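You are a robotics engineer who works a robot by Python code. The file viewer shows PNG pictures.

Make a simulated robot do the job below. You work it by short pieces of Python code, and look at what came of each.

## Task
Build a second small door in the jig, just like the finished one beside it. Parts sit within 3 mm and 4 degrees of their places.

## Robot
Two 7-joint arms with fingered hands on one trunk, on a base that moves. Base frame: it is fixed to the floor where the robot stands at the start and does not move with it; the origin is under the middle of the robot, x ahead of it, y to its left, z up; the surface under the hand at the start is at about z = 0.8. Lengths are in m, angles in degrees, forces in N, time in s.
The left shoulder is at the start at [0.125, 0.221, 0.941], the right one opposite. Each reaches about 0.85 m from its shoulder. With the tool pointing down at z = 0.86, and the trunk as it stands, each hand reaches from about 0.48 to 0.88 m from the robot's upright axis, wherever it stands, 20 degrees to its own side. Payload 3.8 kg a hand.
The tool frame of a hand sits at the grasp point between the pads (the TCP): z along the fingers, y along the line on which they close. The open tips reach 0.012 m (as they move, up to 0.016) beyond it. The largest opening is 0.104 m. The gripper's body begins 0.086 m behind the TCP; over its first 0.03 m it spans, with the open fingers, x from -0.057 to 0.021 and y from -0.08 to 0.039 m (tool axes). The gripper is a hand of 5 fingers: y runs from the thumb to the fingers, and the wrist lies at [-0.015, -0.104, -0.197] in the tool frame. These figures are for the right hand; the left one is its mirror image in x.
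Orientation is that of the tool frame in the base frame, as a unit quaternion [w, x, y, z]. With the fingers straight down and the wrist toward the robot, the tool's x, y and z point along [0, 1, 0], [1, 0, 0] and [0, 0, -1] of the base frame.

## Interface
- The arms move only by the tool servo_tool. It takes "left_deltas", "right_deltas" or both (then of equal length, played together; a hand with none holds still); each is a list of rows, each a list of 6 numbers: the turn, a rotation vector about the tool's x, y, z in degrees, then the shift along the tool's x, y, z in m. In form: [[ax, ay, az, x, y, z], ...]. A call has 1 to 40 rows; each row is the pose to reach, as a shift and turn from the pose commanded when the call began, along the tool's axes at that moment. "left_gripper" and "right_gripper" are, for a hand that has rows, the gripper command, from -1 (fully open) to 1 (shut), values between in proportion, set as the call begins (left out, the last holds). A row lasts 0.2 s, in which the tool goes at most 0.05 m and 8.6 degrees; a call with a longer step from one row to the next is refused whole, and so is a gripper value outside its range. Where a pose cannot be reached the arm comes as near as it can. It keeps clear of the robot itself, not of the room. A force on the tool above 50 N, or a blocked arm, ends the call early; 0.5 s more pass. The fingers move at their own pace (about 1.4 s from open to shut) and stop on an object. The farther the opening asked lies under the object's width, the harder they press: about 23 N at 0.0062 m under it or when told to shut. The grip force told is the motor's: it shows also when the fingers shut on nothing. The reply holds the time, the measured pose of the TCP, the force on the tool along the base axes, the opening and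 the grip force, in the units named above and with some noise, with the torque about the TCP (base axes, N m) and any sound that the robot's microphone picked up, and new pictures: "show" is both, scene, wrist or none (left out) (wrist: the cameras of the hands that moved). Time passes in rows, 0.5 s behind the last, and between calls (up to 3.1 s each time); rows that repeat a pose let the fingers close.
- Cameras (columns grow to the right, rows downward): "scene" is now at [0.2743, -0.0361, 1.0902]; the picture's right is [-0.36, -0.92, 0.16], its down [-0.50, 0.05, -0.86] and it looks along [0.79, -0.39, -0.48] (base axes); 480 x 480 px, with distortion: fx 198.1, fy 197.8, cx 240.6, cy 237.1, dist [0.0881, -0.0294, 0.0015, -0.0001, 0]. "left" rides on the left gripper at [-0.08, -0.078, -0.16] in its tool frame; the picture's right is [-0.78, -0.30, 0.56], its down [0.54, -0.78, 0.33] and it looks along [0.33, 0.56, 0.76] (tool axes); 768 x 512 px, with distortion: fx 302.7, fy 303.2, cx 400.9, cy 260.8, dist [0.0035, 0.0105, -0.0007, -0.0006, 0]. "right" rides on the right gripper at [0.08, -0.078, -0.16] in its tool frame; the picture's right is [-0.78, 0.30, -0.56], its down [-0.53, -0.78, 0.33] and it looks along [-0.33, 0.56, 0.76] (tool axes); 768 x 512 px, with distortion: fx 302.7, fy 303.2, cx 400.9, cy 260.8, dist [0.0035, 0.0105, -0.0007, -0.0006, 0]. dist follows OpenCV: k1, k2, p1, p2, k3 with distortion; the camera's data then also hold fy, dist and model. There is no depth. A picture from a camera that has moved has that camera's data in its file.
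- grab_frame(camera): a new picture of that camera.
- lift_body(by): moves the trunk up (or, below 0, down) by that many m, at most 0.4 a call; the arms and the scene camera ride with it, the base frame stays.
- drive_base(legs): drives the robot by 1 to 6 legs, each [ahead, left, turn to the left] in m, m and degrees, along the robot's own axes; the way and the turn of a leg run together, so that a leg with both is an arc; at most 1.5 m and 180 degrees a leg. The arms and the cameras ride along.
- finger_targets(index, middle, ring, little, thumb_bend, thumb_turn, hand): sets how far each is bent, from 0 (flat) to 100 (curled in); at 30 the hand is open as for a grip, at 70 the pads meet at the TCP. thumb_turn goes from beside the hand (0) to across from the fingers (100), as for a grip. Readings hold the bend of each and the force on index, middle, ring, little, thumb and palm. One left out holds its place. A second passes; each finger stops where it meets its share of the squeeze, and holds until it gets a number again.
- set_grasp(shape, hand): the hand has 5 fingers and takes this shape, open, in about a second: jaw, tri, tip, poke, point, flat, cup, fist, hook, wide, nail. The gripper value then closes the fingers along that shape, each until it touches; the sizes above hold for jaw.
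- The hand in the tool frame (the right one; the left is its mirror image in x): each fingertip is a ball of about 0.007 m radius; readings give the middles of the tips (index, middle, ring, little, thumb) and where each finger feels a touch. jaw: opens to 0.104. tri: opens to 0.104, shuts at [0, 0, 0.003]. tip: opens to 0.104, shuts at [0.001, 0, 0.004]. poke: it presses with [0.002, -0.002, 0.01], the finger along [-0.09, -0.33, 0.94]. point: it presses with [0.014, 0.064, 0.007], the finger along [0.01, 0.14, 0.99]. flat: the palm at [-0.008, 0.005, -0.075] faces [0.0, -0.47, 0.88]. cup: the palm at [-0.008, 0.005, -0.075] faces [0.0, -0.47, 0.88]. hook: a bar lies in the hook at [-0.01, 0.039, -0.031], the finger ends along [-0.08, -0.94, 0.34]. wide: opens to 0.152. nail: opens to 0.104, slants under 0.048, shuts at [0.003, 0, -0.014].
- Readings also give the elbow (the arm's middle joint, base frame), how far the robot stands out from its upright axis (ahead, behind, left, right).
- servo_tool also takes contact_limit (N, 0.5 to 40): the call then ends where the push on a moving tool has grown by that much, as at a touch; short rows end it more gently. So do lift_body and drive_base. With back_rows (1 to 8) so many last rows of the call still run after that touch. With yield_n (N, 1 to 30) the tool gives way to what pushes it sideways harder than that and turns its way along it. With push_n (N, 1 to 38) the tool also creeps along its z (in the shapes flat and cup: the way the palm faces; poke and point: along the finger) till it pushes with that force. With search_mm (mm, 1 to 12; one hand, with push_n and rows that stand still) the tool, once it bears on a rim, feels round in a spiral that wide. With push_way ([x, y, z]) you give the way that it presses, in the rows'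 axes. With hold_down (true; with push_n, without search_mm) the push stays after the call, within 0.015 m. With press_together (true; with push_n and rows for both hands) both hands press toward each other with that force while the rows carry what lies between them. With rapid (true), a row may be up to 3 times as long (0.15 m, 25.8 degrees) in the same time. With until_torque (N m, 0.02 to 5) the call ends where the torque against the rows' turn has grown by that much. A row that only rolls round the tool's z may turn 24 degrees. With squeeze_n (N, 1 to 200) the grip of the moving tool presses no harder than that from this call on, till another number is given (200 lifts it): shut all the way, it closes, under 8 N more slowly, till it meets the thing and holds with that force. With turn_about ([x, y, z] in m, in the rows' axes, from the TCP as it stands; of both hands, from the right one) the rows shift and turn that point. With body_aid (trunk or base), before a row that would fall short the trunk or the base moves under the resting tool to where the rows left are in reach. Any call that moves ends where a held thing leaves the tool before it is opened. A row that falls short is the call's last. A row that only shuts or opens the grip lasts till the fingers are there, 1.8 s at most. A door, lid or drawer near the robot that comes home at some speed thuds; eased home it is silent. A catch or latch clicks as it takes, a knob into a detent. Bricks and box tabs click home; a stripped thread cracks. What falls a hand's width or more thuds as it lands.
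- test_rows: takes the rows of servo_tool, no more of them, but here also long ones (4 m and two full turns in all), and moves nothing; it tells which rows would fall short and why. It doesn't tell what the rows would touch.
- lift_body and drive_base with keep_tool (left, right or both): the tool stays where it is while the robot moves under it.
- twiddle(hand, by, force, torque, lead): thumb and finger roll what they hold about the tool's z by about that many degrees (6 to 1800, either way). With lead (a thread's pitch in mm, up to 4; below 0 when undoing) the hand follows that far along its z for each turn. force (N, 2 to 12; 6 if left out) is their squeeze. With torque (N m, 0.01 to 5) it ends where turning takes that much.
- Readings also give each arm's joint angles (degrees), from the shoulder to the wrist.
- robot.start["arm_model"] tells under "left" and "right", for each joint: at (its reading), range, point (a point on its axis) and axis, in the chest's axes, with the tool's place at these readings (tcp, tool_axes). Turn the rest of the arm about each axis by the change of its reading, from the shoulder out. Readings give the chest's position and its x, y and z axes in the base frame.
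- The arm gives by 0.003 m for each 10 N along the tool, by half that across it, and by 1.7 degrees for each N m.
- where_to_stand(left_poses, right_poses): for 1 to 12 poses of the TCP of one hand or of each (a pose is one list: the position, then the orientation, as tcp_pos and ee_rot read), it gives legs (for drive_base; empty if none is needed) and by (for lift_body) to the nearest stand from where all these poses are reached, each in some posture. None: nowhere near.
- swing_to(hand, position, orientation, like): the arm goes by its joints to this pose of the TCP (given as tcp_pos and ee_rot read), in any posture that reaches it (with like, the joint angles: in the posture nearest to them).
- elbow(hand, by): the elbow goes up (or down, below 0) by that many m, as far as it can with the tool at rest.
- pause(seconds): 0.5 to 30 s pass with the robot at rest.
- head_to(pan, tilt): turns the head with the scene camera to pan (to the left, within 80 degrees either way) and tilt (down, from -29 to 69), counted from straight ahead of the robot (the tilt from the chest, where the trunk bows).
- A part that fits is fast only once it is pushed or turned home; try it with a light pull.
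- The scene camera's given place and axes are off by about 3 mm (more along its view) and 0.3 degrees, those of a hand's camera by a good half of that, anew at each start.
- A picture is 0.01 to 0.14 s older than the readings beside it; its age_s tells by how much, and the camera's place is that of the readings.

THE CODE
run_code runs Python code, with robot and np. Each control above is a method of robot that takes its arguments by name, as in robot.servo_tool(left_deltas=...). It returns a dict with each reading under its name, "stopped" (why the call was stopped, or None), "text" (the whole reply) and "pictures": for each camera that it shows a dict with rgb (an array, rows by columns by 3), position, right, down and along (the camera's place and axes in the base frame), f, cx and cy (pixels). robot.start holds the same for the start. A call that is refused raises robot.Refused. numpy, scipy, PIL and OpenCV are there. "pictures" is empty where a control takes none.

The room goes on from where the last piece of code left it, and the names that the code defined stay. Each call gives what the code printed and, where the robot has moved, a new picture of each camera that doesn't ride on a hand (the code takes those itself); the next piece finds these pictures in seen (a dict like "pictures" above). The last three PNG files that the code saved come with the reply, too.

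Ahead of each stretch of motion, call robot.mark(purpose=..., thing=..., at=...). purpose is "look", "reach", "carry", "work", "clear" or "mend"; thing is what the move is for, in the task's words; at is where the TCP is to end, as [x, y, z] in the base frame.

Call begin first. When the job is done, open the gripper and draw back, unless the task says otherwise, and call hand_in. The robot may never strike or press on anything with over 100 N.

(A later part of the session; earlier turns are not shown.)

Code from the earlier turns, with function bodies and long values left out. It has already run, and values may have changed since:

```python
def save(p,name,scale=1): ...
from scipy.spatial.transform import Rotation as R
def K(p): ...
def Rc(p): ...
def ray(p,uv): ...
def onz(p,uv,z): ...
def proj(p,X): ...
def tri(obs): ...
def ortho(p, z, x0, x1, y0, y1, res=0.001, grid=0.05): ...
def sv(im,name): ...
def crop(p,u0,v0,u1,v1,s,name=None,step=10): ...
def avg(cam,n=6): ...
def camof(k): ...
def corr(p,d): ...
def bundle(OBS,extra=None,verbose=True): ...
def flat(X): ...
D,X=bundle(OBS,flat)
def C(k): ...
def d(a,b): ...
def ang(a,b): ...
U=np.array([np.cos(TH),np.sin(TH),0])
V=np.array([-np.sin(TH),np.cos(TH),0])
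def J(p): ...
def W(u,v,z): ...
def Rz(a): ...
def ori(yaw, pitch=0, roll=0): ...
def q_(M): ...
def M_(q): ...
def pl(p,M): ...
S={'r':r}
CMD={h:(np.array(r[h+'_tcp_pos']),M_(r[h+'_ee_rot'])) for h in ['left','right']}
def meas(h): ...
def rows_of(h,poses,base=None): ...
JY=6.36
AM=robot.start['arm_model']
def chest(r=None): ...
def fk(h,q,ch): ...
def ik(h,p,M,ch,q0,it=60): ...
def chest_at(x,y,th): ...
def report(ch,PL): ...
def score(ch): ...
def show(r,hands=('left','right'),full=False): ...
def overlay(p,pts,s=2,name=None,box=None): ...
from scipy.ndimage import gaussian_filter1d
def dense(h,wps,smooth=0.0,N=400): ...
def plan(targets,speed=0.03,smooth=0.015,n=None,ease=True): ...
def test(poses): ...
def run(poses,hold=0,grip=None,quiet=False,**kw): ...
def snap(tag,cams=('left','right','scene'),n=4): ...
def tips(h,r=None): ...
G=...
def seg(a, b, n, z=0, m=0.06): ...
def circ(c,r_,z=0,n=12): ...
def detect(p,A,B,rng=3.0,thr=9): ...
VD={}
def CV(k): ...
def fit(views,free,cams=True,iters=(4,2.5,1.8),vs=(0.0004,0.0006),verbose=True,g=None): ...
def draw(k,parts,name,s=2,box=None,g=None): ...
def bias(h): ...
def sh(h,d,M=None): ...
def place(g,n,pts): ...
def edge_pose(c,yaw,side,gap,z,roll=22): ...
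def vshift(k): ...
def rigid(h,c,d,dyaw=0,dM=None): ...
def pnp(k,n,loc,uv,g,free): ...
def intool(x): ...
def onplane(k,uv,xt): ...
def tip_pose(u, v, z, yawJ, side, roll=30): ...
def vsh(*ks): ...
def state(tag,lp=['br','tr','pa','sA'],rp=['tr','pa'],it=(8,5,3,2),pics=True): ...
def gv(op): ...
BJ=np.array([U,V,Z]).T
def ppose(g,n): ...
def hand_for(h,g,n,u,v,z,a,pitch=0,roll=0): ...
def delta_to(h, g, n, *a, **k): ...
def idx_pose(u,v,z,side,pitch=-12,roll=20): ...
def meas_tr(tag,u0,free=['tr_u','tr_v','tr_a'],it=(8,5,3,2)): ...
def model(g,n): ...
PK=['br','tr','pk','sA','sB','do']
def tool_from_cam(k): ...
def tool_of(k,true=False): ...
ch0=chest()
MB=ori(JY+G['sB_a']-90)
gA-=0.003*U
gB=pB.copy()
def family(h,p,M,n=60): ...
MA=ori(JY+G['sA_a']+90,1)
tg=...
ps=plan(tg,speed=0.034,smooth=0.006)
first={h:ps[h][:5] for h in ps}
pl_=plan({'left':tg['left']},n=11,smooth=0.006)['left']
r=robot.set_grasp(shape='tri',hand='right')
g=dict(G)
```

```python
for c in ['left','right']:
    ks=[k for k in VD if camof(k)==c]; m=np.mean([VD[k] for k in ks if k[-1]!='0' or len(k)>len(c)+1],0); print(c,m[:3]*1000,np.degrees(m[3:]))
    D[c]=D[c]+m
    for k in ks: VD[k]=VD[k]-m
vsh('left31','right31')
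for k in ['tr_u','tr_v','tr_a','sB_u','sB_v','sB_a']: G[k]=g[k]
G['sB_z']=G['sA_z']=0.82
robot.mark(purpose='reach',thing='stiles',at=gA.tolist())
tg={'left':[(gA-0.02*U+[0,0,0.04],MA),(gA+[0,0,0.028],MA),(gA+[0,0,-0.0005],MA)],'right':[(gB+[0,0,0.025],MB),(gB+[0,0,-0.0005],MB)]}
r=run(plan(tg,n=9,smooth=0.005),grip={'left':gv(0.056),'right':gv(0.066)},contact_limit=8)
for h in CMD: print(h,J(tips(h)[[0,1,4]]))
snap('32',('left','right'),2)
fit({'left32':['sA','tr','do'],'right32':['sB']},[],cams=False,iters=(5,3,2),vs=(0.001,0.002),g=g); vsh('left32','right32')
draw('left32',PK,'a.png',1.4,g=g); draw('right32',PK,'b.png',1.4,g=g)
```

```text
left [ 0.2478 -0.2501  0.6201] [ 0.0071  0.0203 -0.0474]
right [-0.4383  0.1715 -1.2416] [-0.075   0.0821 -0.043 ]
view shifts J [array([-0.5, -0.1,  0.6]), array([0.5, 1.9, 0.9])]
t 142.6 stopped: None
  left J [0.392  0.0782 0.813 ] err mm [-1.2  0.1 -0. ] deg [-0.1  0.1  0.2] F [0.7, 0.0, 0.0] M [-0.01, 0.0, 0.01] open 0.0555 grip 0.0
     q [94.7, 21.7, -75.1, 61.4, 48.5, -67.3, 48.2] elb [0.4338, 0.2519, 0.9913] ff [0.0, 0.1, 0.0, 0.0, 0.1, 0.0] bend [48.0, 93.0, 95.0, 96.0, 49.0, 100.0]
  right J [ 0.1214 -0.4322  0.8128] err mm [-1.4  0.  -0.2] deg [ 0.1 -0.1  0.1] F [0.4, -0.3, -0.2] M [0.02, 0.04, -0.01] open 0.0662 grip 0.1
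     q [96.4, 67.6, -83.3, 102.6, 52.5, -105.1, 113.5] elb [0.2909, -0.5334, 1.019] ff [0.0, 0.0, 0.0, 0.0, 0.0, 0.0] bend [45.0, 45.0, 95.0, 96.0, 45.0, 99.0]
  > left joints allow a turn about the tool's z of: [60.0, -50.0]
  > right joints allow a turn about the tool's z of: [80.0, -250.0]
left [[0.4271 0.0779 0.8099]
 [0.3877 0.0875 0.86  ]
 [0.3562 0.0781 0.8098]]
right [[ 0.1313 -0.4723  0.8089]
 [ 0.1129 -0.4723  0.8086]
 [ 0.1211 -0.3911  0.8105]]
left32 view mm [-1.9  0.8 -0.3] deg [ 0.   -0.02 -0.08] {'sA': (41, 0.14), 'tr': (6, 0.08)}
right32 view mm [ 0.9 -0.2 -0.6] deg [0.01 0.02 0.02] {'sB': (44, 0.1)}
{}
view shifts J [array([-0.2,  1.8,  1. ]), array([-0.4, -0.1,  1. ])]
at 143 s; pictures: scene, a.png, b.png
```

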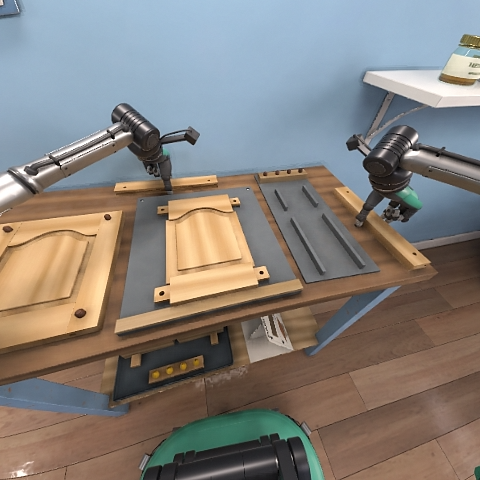

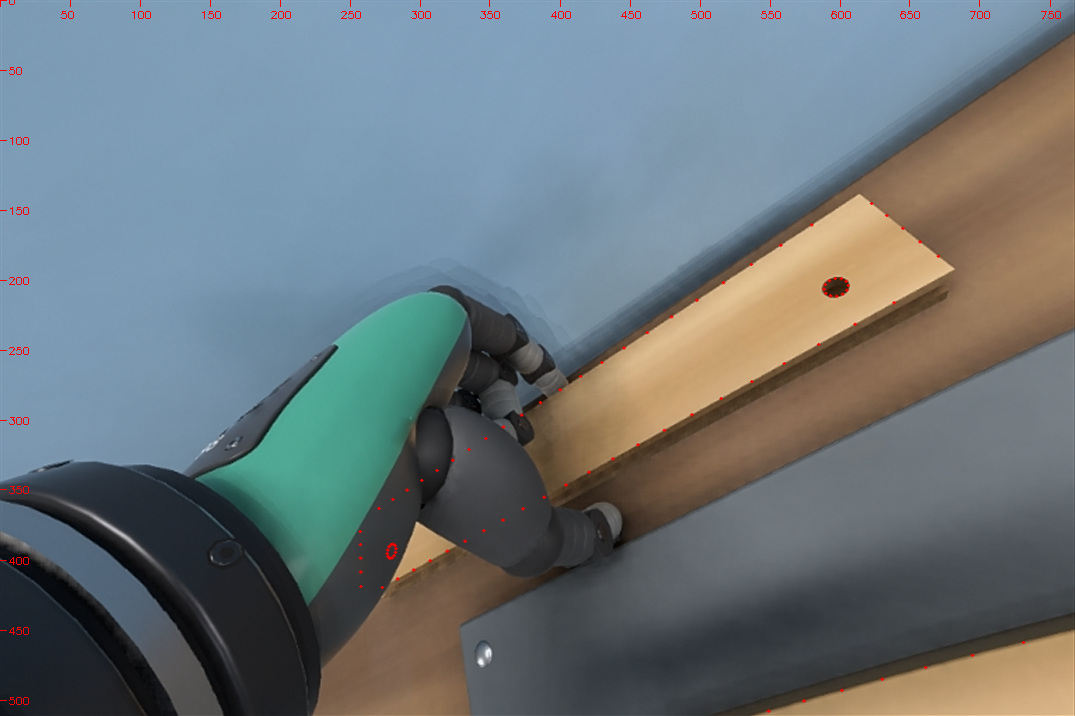

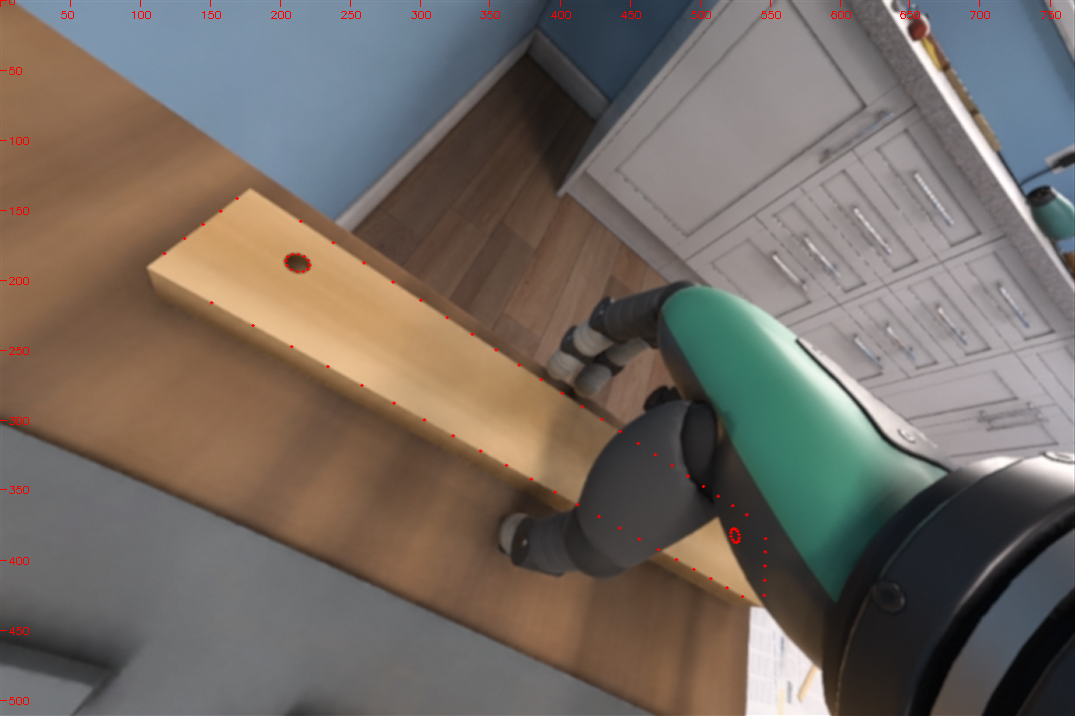

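```python
r=run({'left':[sh('left',-0.0015*V)],'right':[sh('right',0.0015*U)]},hold=6,grip={'left':1,'right':1},squeeze_n=16)
robot.mark(purpose='carry',thing='stiles',at=W(0.146,-0.135,0.826).tolist())
r=run(plan({'left':[sh('left',[0,0,0.015]-0.004*U),sh('left',[0,0,0.042]-0.02*U)],'right':[sh('right',[0,0,0.02]),sh('right',[0,0,0.045]+0.005*V)]},n=6,smooth=0.006))
snap('33',n=2)
AF=['sA_u','sA_v','sA_a','sA_z','sA_pitch_a','sA_roll_a']; BF=['sB_u','sB_v','sB_a','sB_z','sB_pitch_a','sB_roll_a']
g=dict(G,sA_u=G['sA_u']-0.024,sA_z=0.862,sA_pitch_a=0,sA_roll_a=0,sB_v=G['sB_v']+0.005,sB_z=0.865,sB_pitch_a=0,sB_roll_a=0)
fit({'left33':['sA','tr','do','pk'],'right33':['sB'],'s33':['tr','br','do','sA','sB','pk']},AF+BF,cams=False,iters=(10,6,3,2),vs=(0.001,0.002),g=g)
draw('left33',PK,'a.png',1.4,g=g); draw('right33',PK,'b.png',1.4,g=g); draw('s33',PK,'c.png',3.2,(80,110,450,340),g=g)
```

```text
t 144.5 stopped: None
  left J [0.3937 0.077  0.8147] err mm [0.4 0.4 1.7] deg [-0.1  0.1  0.2] F [0.0, 0.0, -0.3] M [0.01, -0.02, -0.02] open 0.0381 grip 16.3
     q [94.7, 21.4, -75.1, 61.1, 48.4, -67.3, 48.2] elb [0.4347, 0.2456, 0.9918] ff [13.8, 0.0, 0.1, 0.0, 14.2, 0.0] bend [55.0, 96.0, 98.0, 99.0, 57.0, 100.0]
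  right J [ 0.1246 -0.4328  0.8127] err mm [ 0.2 -0.6 -0.3] deg [ 0.1 -0.1  0.1] F [-0.9, 0.5, 0.1] M [0.01, -0.02, 0.02] open 0.0359 grip 16.0
     q [96.4, 67.4, -83.2, 102.3, 52.5, -105.0, 113.3] elb [0.2897, -0.5327, 1.0193] ff [8.1, 7.5, 0.1, 0.0, 14.3, 0.1] bend [57.0, 57.0, 97.0, 98.0, 55.0, 100.0]
  > left_mean force: [0.32, 0.05, 0.08]
  > left_touch: [[0.0001, 0.0236, 0.0032], -, -, -, [0.0002, -0.0192, 0.0014]]
  > right_mean force: [0.12, 0.04, 0.08]
  > right_touch: [[0.0094, 0.0196, 0.0028], [-0.0079, 0.0204, 0.0031], -, -, [0.0, -0.022, 0.0034]]
  > left joints allow a turn about the tool's z of: [60.0, -50.0]
  > right joints allow a turn about the tool's z of: [80.0, -250.0]
t 146.2 stopped: None
  left J [0.3741 0.0772 0.8553] err mm [0.8 0.6 0.3] deg [-0.1  0.1  0.2] F [0.4, 0.1, -1.1] M [0.0, -0.04, 0.01] open 0.0377 grip 16.0
     q [97.0, 24.7, -73.0, 69.1, 49.3, -73.8, 49.8] elb [0.428, 0.2635, 1.0059] ff [13.9, 0.0, 0.0, 0.0, 14.5, 0.0] bend [55.0, 100.0, 100.0, 100.0, 57.0, 100.0]
  right J [ 0.1236 -0.4285  0.8585] err mm [-0.8 -1.3  0.5] deg [ 0.1 -0.1  0.1] F [0.3, -0.6, -1.0] M [-0.01, 0.0, 0.01] open 0.0352 grip 15.6
     q [99.7, 66.9, -79.8, 102.8, 54.2, -110.6, 110.6] elb [0.2955, -0.5315, 1.0285] ff [8.5, 8.3, 0.1, 0.0, 15.1, 0.0] bend [57.0, 57.0, 100.0, 100.0, 55.0, 100.0]
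  > left_touch: [[-0.0004, 0.0229, 0.0032], -, -, -, [-0.0002, -0.019, 0.0007]]
  > right_touch: [[0.009, 0.0196, 0.0033], [-0.0095, 0.0198, 0.0032], -, -, [0.0003, -0.0218, 0.0028]]
  > left joints allow a turn about the tool's z of: [70.0, -60.0]
  > right joints allow a turn about the tool's z of: [80.0, -250.0]
left33 view mm [-1.4  0.9 -1.4] deg [-0.02 -0.03  0.02] {'sA': (42, 0.1), 'tr': (9, 0.07)}
right33 view mm [-1.2 -2.9 -2.7] deg [-0.   -0.01 -0.61] {'sB': (49, 0.18)}
s33 view mm [-0.3  0.  -0.3] deg [ 0.03  0.05 -0.03] {'tr': (56, 0.14), 'br': (58, 0.13), 'do': (43, 0.09), 'sA': (64, 0.13), 'sB': (64, 0.07), 'pk': (32, 0.11)}
{'sA_u': 0.3542, 'sA_v': 0.0789, 'sA_a': -90.857, 'sA_z': 0.8634, 'sA_pitch_a': 0.7385, 'sA_roll_a': -2.4885, 'sB_u': 0.1258, 'sB_v': -0.4511, 'sB_a': 1.2596, 'sB_z': 0.8647, 'sB_pitch_a': 0.3526, 'sB_roll_a': -0.969}
at 146 s; pictures: scene, a.png, b.png, c.png
```

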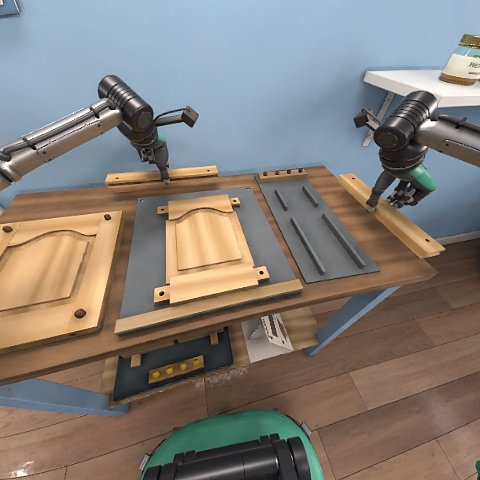

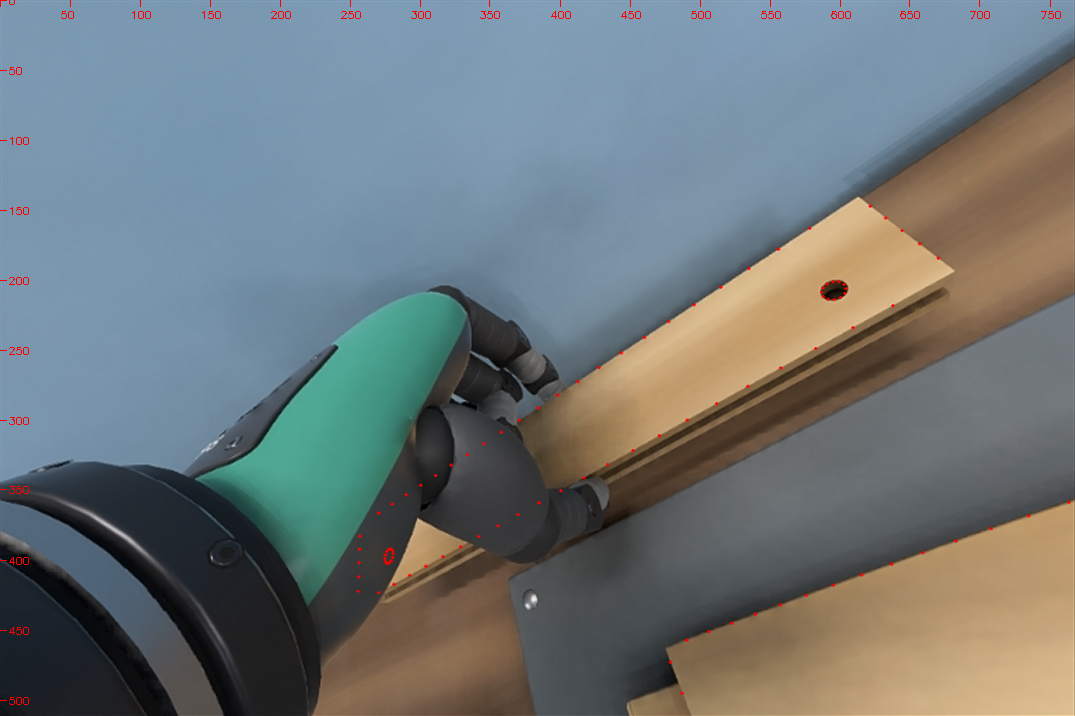

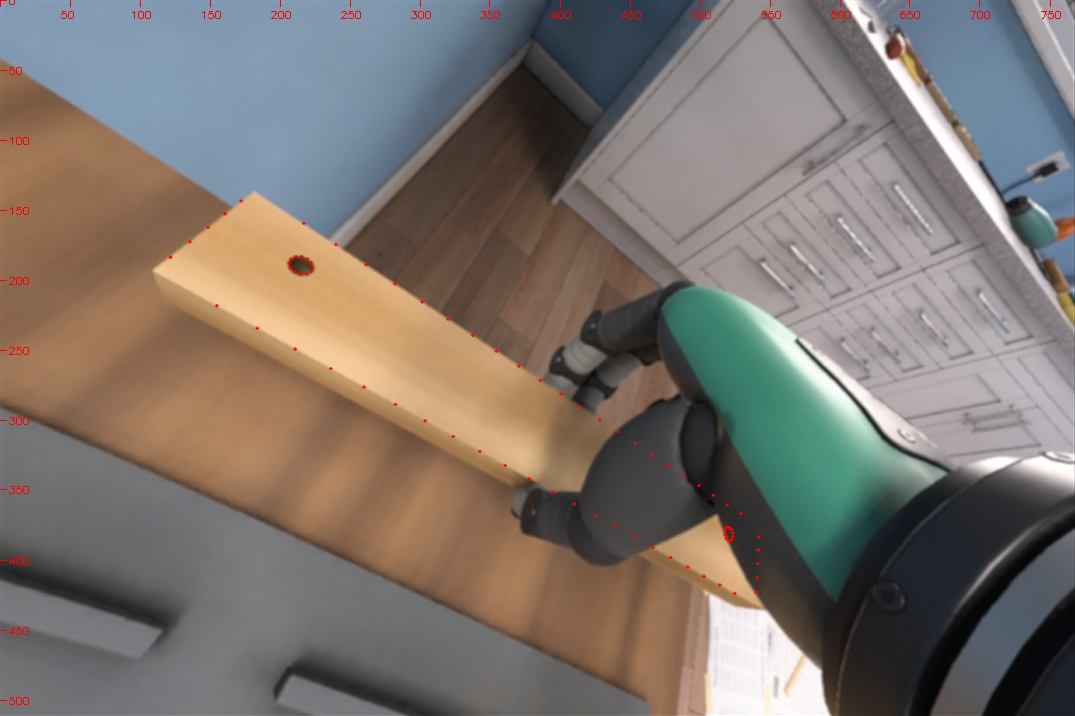

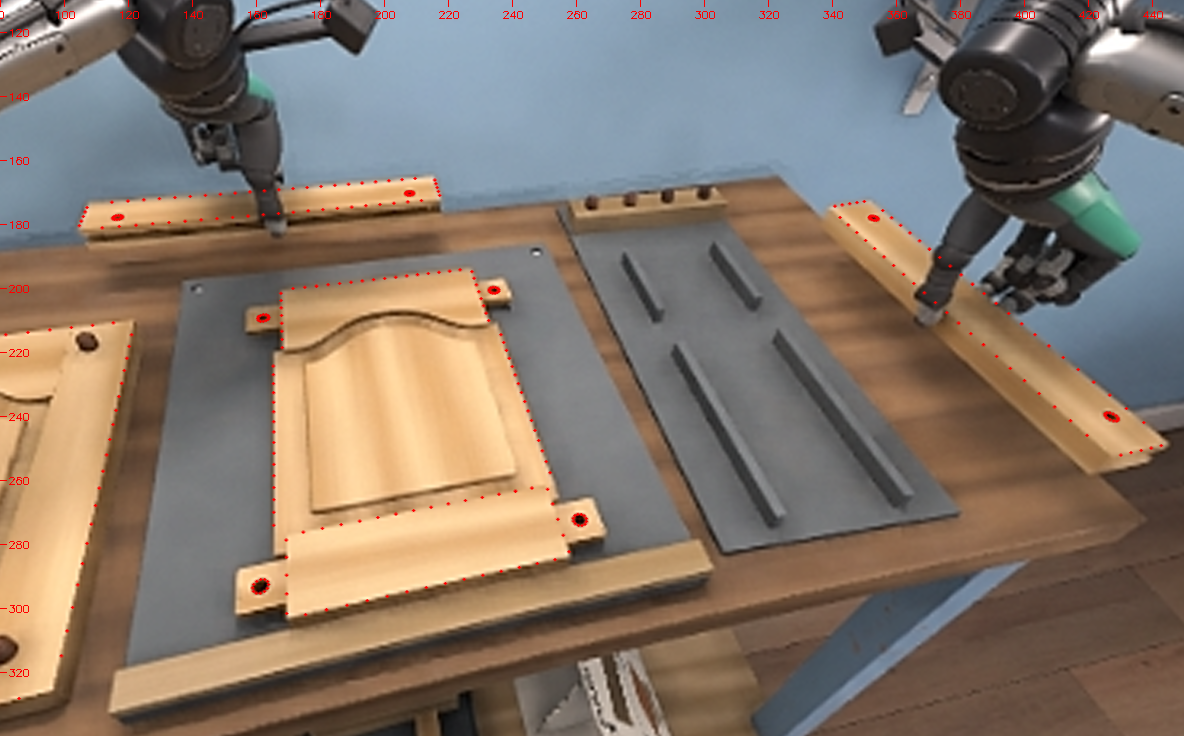

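```python
VD['right33']=np.zeros(6); VD['left33']=np.zeros(6); g.update(sB_u=0.1235,sB_v=-0.4495,sB_a=0.7,sB_z=0.866,sB_pitch_a=0,sB_roll_a=0)
fit({'right33':['sB'],'left33':['sA']},AF+BF,cams=False,iters=(6,3,2),vs=(0.0001,0.0002),g=g)
def inhand(h,g,n):
    p0,M0=ppose(g,n); p,M=meas(h); return M.T@(p0-p),M.T@M0
IH={'left':inhand('left',g,'sA'),'right':inhand('right',g,'sB')}; print(IH)
def hand_at(h,u,v,z,a):
    # hand pose for the stile's middle (top face) at u,v,z with heading a
    M1=BJ@Rz(a); p1=W(u,v,z)-M1@np.array([0,G['Ws']/2,0]); t,Mh=IH[h]; M=M1@Mh.T; return p1-M@t,M
UC=G['br_u']+G['L']/2; VC=-0.0004; VO=0.114+G['Ws']/2
tg={'left':[hand_at('left',0.31,0.09,0.872,-75),hand_at('left',0.225,0.115,0.872,-42),hand_at('left',0.16,0.134,0.866,-8),hand_at('left',UC+0.002,VC+VO,0.845,-0.08)],
    'right':[hand_at('right',0.13,-0.39,0.876,30),hand_at('right',0.14,-0.31,0.88,90),hand_at('right',0.146,-0.21,0.876,145),hand_at('right',0.148,-0.145,0.866,174),hand_at('right',UC+0.002,VC-VO,0.845,179.92)]}
def dense(h,wps,smooth=0.0,N=400):
    L=[CMD[h]]+list(wps)
    seg_=[max(np.linalg.norm(b[0]-a[0]),0.0055*np.degrees(R.from_matrix(a[1].T@b[1]).magnitude()),1e-5) for a,b in zip(L,L[1:])]
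    s=np.r_[0,np.cumsum(seg_)]; t=np.linspace(0,s[-1],N)
    p=np.stack([np.interp(t,s,[x[0][k] for x in L]) for k in range(3)],1)
    rv=[np.zeros(3)]
    for x in L[1:]:
        w=R.from_matrix(L[0][1].T@x[1]).as_rotvec(); n=np.linalg.norm(w)
        if n>2 and w@rv[-1]<0: w=w*(1-2*np.pi/n)
        rv.append(w)
    rv=np.array(rv); w=np.stack([np.interp(t,s,rv[:,k]) for k in range(3)],1)
    a=np.c_[p,w]
    if smooth and len(wps)>1:
        sg=smooth/s[-1]*N; m=N-1
        ext=np.r_[2*a[0]-a[m:0:-1],a,2*a[-1]-a[-2::-1]]
        a=gaussian_filter1d(ext,sg,axis=0)[m:m+N]
    return a,s[-1]
ps=plan(tg,n=32,smooth=0.02); test(ps)
for h in ps: print(h,max(np.degrees(R.from_matrix(a[1].T@b[1]).magnitude()) for a,b in zip(ps[h],ps[h][1:])),np.round(rows_of(h,ps[h])[-3:],3))
```

```text
right33 view mm [ 0.  0. -0.] deg [-0. -0. -0.] {'sB': (49, 0.18)}
left33 view mm [ 0. -0.  0.] deg [ 0. -0. -0.] {'sA': (42, 0.11)}
{'sA_u': 0.3552, 'sA_v': 0.0781, 'sA_a': -90.9683, 'sA_z': 0.8621, 'sA_pitch_a': 1.0552, 'sA_roll_a': -2.8435, 'sB_u': 0.1225, 'sB_v': -0.4508, 'sB_a': 0.8715, 'sB_z': 0.8621, 'sB_pitch_a': 0.8698, 'sB_roll_a': -1.4029}
{'left': (array([ 0.0007, -0.0188, -0.0071]), array([[-0.9998, -0.0086,  0.0158],
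       [-0.0075,  0.9978,  0.0652],
       [-0.0163,  0.0651, -0.9977]])), 'right': (array([-0.0014,  0.0223, -0.0037]), array([[ 0.9999,  0.0002, -0.0131],
       [-0.0002, -0.9997, -0.0264],
       [-0.0131,  0.0263, -0.9996]]))}
test: every row is in reach
left fingertips at the last pose, as now bent (base frame): [[0.566, 0.121, 0.838], [0.562, 0.086, 0.899], [0.546, 0.082, 0.905], [0.535, 0.079, 0.911], [0.572, 0.071, 0.836]]
right fingertips at the last pose, as now bent (base frame): [[0.586, -0.153, 0.838], [0.604, -0.151, 0.838], [0.622, -0.176, 0.908], [0.634, -0.176, 0.914], [0.601, -0.202, 0.84]]
left 3.6219813173914286 [[ -1.442   4.424 -89.707   0.053  -0.224   0.009]
 [ -1.425   4.455 -90.562   0.053  -0.225   0.011]
 [ -1.415   4.473 -91.04    0.053  -0.226   0.012]]
right 7.1031883900576185 [[  -1.085   -2.36  -176.521    0.026   -0.286    0.008]
 [  -1.128   -2.366 -178.199    0.026   -0.289    0.013]
 [  -1.152   -2.369 -179.137    0.026   -0.29     0.016]]
at 146 s; pictures: scene
```

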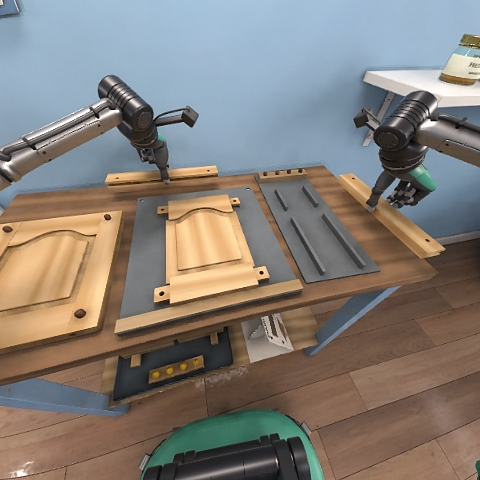

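```python
r=run(ps,hold=1)
def predict(g,h,n):
    p,M=meas(h); t,Mh=IH[h]; j=J(p+M@t); e=R.from_matrix(BJ.T@M@Mh).as_euler('ZYX',degrees=True)
    if n=='sB': e[0]%=360
    g.update({n+'_u':j[0],n+'_v':j[1],n+'_z':j[2],n+'_a':e[0],n+'_pitch_a':-e[1],n+'_roll_a':e[2]})
predict(g,'left','sA'); predict(g,'right','sB')
snap('34',n=3)
draw('left34',PK,'a.png',1.4,g=g); draw('right34',PK,'b.png',1.4,g=g); draw('s34',PK,'c.png',4.5,(80,150,340,350),g=g)
```

```text
t 153.3 stopped: None
  left J [0.149  0.1326 0.8392] err mm [ 0.5 -0.3  0.1] deg [ 0.1 -0.2 -0.1] F [0.4, 0.6, -0.7] M [0.01, -0.01, -0.02] open 0.0372 grip 15.3
     q [128.5, 20.8, -118.5, 96.2, 99.3, -108.6, 162.8] elb [0.4199, 0.2493, 1.1378] ff [14.0, 0.1, 0.0, 0.1, 15.5, 0.0] bend [54.0, 100.0, 100.0, 100.0, 57.0, 100.0]
  right J [ 0.1472 -0.1373  0.8437] err mm [ 0.6 -0.5  1.8] deg [ 0.1  0.1 -0.3] F [-0.3, 1.1, -0.6] M [0.02, 0.01, -0.02] open 0.0346 grip 16.2
     q [95.5, 49.3, -76.3, 94.2, 111.9, -74.4, -54.9] elb [0.3593, -0.4785, 1.0081] ff [9.6, 9.2, 0.0, 0.1, 15.4, 0.2] bend [57.0, 57.0, 100.0, 100.0, 55.0, 100.0]
  > left_touch: [[-0.0004, 0.0224, 0.0032], -, -, -, [-0.0001, -0.0183, 0.0011]]
  > right_touch: [[0.0087, 0.0196, 0.003], [-0.0101, 0.0192, 0.0044], -, -, [0.0006, -0.0219, 0.0025]]
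  > left joints allow a turn about the tool's z of: [320.0, -30.0]
  > right joints allow a turn about the tool's z of: [150.0, -130.0]
at 153 s; pictures: scene, a.png, b.png, c.png
```

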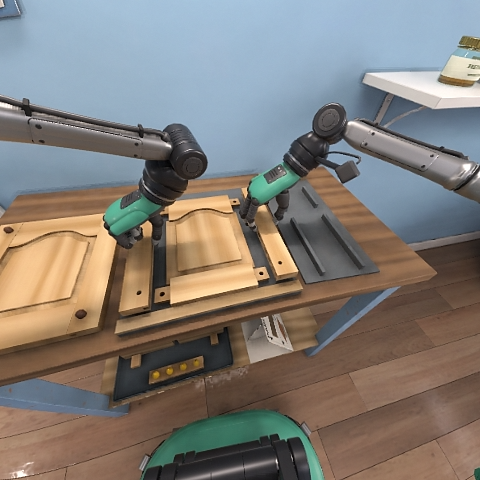

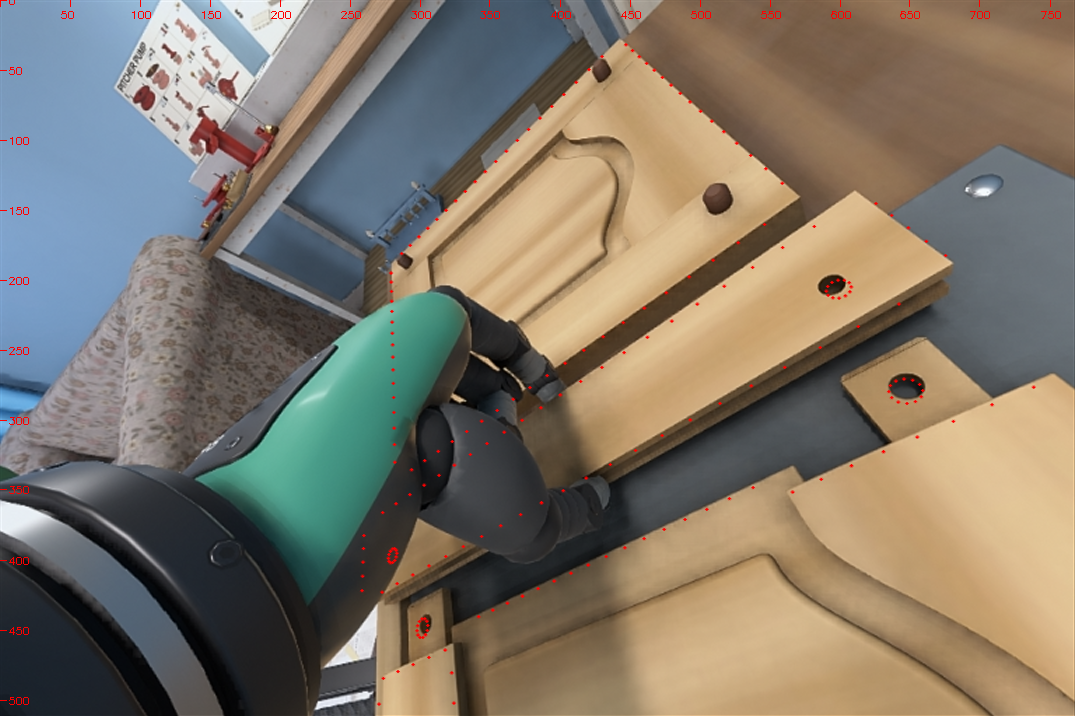

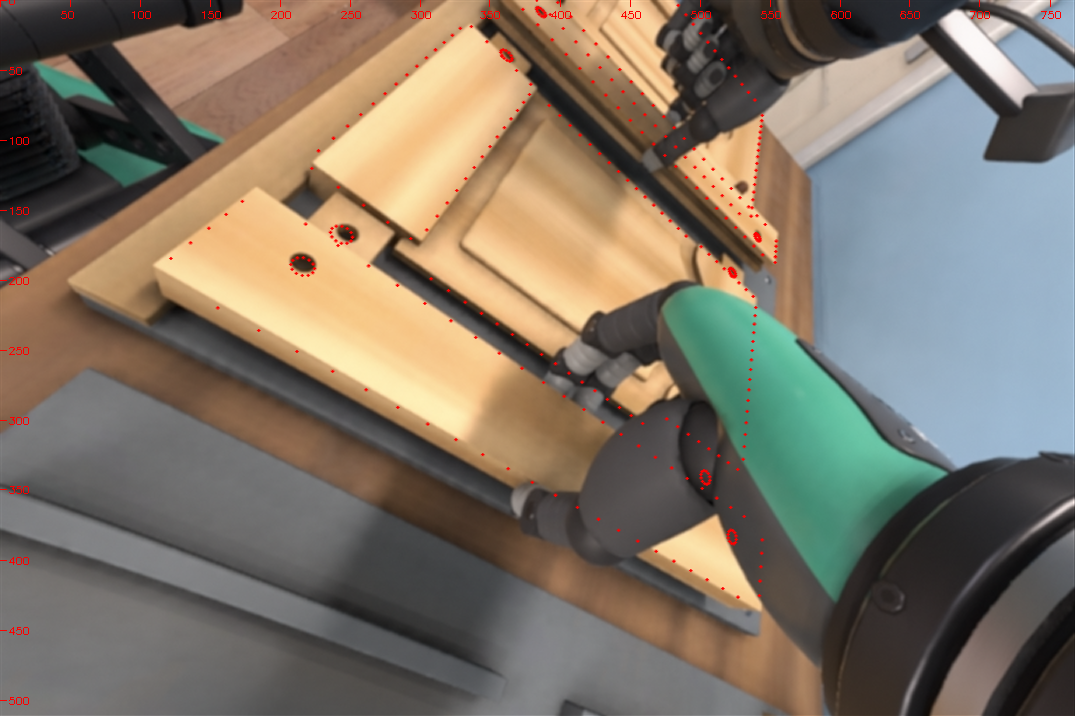

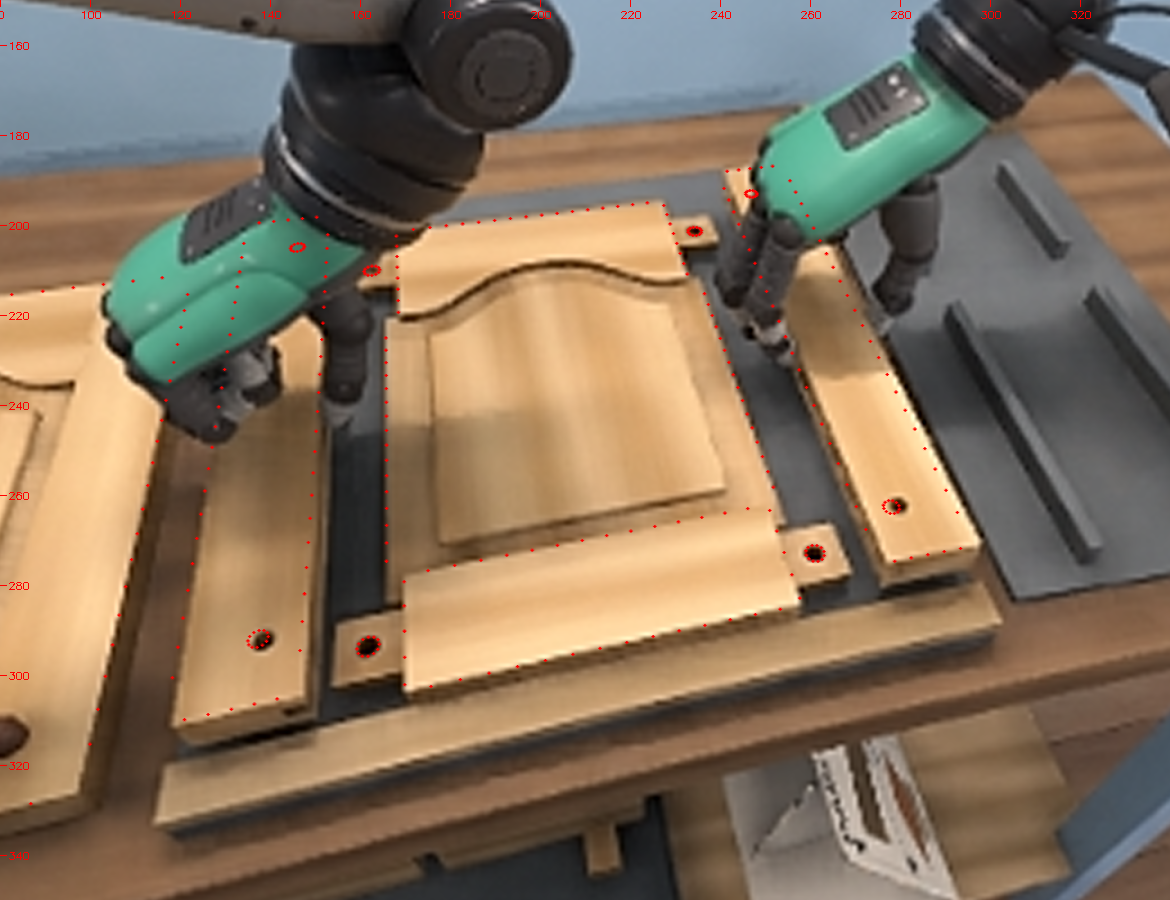

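```python
def fitAB(tag,free,it=(5,3,2,1.5),lp=['sA','tr','pk','do','br'],rp=['sB','br','pk','sA'],sp=['tr','br','do','sA','sB','pk']):
    fit({'left'+tag:lp,'right'+tag:rp,'s'+tag:sp},free,cams=False,iters=it,vs=(0.001,0.002),g=g); vsh('left'+tag,'right'+tag)
    for n in ['sA','sB']:
        l=G['L']/2-G['hu']; print(n,'holes',J(place(g,n,[(-l,G['hv'],0),(l,G['hv'],0)])).round(4).tolist())
    w=G['Wd']/2+G['hv']
    print('tenon holes',J(place(g,'br',[(G['hu'],w,0),(G['hu'],-w,0)]))[:,:2].round(4).tolist(),J(place(g,'tr',[(-G['hu'],w,0),(-G['hu'],-w,0)]))[:,:2].round(4).tolist())
fitAB('34',AF+BF)
draw('left34',PK,'a.png',1.4,g=g); draw('right34',PK,'b.png',1.4,g=g)
```

```text
left34 view mm [-1.2  0.9 -1.3] deg [-0.06  0.1   0.1 ] {'sA': (40, 0.14), 'tr': (18, 0.35), 'pk': (7, 0.28), 'do': (48, 0.17), 'br': (20, 0.2)}
right34 view mm [-0.4  1.4 -3.2] deg [-0.09 -0.14 -0.11] {'sB': (47, 0.09), 'br': (62, 0.1), 'pk': (18, 0.07), 'sA': (41, 0.17)}
s34 view mm [-0.2 -0.7 -0.2] deg [-0.07  0.04 -0.02] {'tr': (48, 0.1), 'br': (60, 0.11), 'do': (35, 0.13), 'sA': (32, 0.16), 'sB': (50, 0.08), 'pk': (24, 0.06)}
{'sA_u': 0.1472, 'sA_v': 0.1127, 'sA_a': 0.5947, 'sA_z': 0.8456, 'sA_pitch_a': 0.4341, 'sA_roll_a': 0.9123, 'sB_u': 0.1474, 'sB_v': -0.1181, 'sB_a': 179.2679, 'sB_z': 0.8483, 'sB_pitch_a': 0.5136, 'sB_roll_a': 1.116}
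view shifts J [array([-1. , -1.2,  1.3]), array([-0.7, -2.9,  1.8])]
sA holes [[0.0282, 0.1265, 0.8449], [0.2658, 0.129, 0.8467]]
sB holes [[0.266, -0.1347, 0.8475], [0.0284, -0.1316, 0.8497]]
tenon holes [[0.0273, 0.0943], [0.027, -0.0955]] [[0.265, 0.0947], [0.2648, -0.0951]]
at 153 s; pictures: a.png, b.png
```

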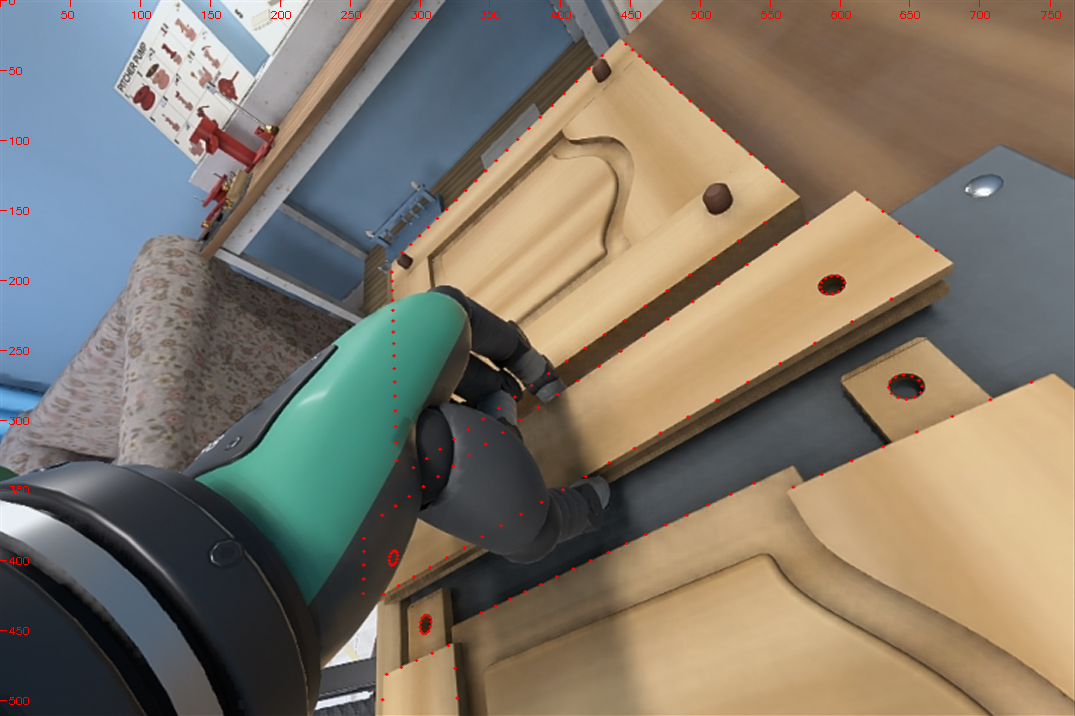

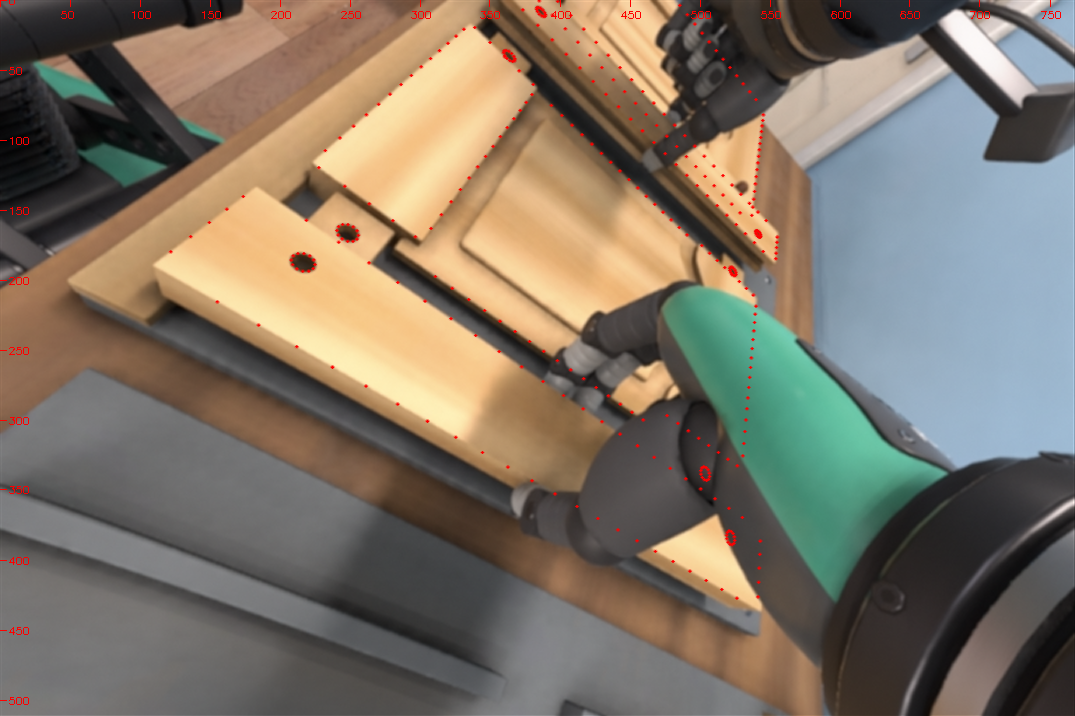

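```python
robot.mark(purpose='carry',thing='stiles',at=W(0.146,-0.136,0.827).tolist())
tg={'left':[delta_to('left',g,'sA',0.1468,0.1128,0.8338,-0.08)],'right':[delta_to('right',g,'sB',0.1468,-0.1140,0.8338,179.92)]}
r=run(plan(tg,n=4),hold=1,contact_limit=5)
g.update(sA_u=0.1468,sA_v=0.1128,sA_z=0.8338,sA_a=0,sA_pitch_a=0,sA_roll_a=0,sB_u=0.1468,sB_v=-0.114,sB_z=0.8338,sB_a=180,sB_pitch_a=0,sB_roll_a=0)
snap('35',n=3)
for c in ['left','right','s']: VD[c+'35']=VD[c+'34'].copy()
fitAB('35',AF+BF)
draw('left35',PK,'a.png',1.4,g=g); draw('right35',PK,'b.png',1.4,g=g)
```

```text
t 154.5 stopped: None
  left J [0.149  0.1325 0.8272] err mm [ 0.7 -0.4  0.2] deg [-0.   0.1  0. ] F [0.2, 0.5, -0.2] M [0.01, -0.03, -0.01] open 0.0372 grip 15.8
     q [131.4, 19.4, -123.0, 96.6, 102.1, -103.9, 161.9] elb [0.4193, 0.2416, 1.1468] ff [14.0, 0.0, 0.0, 0.0, 15.6, 0.0] bend [54.0, 100.0, 100.0, 100.0, 57.0, 100.0]
  right J [ 0.1466 -0.1335  0.8278] err mm [ 0.3 -0.9  0.8] deg [-0.5  0.  -0. ] F [0.1, 0.1, -1.2] M [-0.03, 0.0, 0.0] open 0.0345 grip 15.6
     q [94.0, 49.3, -76.4, 94.6, 111.6, -72.7, -56.7] elb [0.3625, -0.4781, 1.0028] ff [9.8, 9.2, 0.0, 0.0, 15.4, 0.0] bend [57.0, 57.0, 100.0, 100.0, 55.0, 100.0]
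  > left_touch: [[-0.0006, 0.0228, 0.0036], -, -, -, [-0.0002, -0.0189, 0.0008]]
  > right_touch: [[0.0087, 0.0193, 0.0033], [-0.0089, 0.0203, 0.0045], -, -, [-0.0002, -0.0224, 0.0026]]
  > left joints allow a turn about the tool's z of: [320.0, -30.0]
  > right joints allow a turn about the tool's z of: [150.0, -130.0]
left35 view mm [-0.7  2.9 -1.9] deg [-0.09 -0.02  0.03] {'sA': (41, 0.11), 'tr': (18, 0.57), 'pk': (7, 0.44), 'do': (50, 0.16), 'br': (20, 0.2)}
right35 view mm [-0.8  1.9 -2.8] deg [-0.07 -0.23 -0.04] {'sB': (46, 0.1), 'br': (62, 0.09), 'pk': (21, 0.17), 'sA': (57, 0.26)}
s35 view mm [-0.2 -0.3 -0.4] deg [-0.05  0.04  0.01] {'tr': (37, 0.1), 'br': (59, 0.15), 'do': (33, 0.09), 'sA': (32, 0.06), 'sB': (50, 0.08), 'pk': (26, 0.12)}
{'sA_u': 0.1464, 'sA_v': 0.1127, 'sA_a': -0.0412, 'sA_z': 0.8336, 'sA_pitch_a': 0.1846, 'sA_roll_a': -0.5311, 'sB_u': 0.147, 'sB_v': -0.1138, 'sB_a': 180.2249, 'sB_z': 0.8331, 'sB_pitch_a': -0.1457, 'sB_roll_a': 0.091}
view shifts J [array([-1.5, -3.1,  0.8]), array([-0.5, -3.2,  1.1])]
sA holes [[0.0276, 0.1278, 0.8331], [0.2653, 0.1276, 0.8339]]
sB holes [[0.2659, -0.1284, 0.8334], [0.0282, -0.1293, 0.8328]]
tenon holes [[0.0273, 0.0943], [0.027, -0.0955]] [[0.265, 0.0947], [0.2648, -0.0951]]
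at 155 s; pictures: scene, a.png, b.png
```

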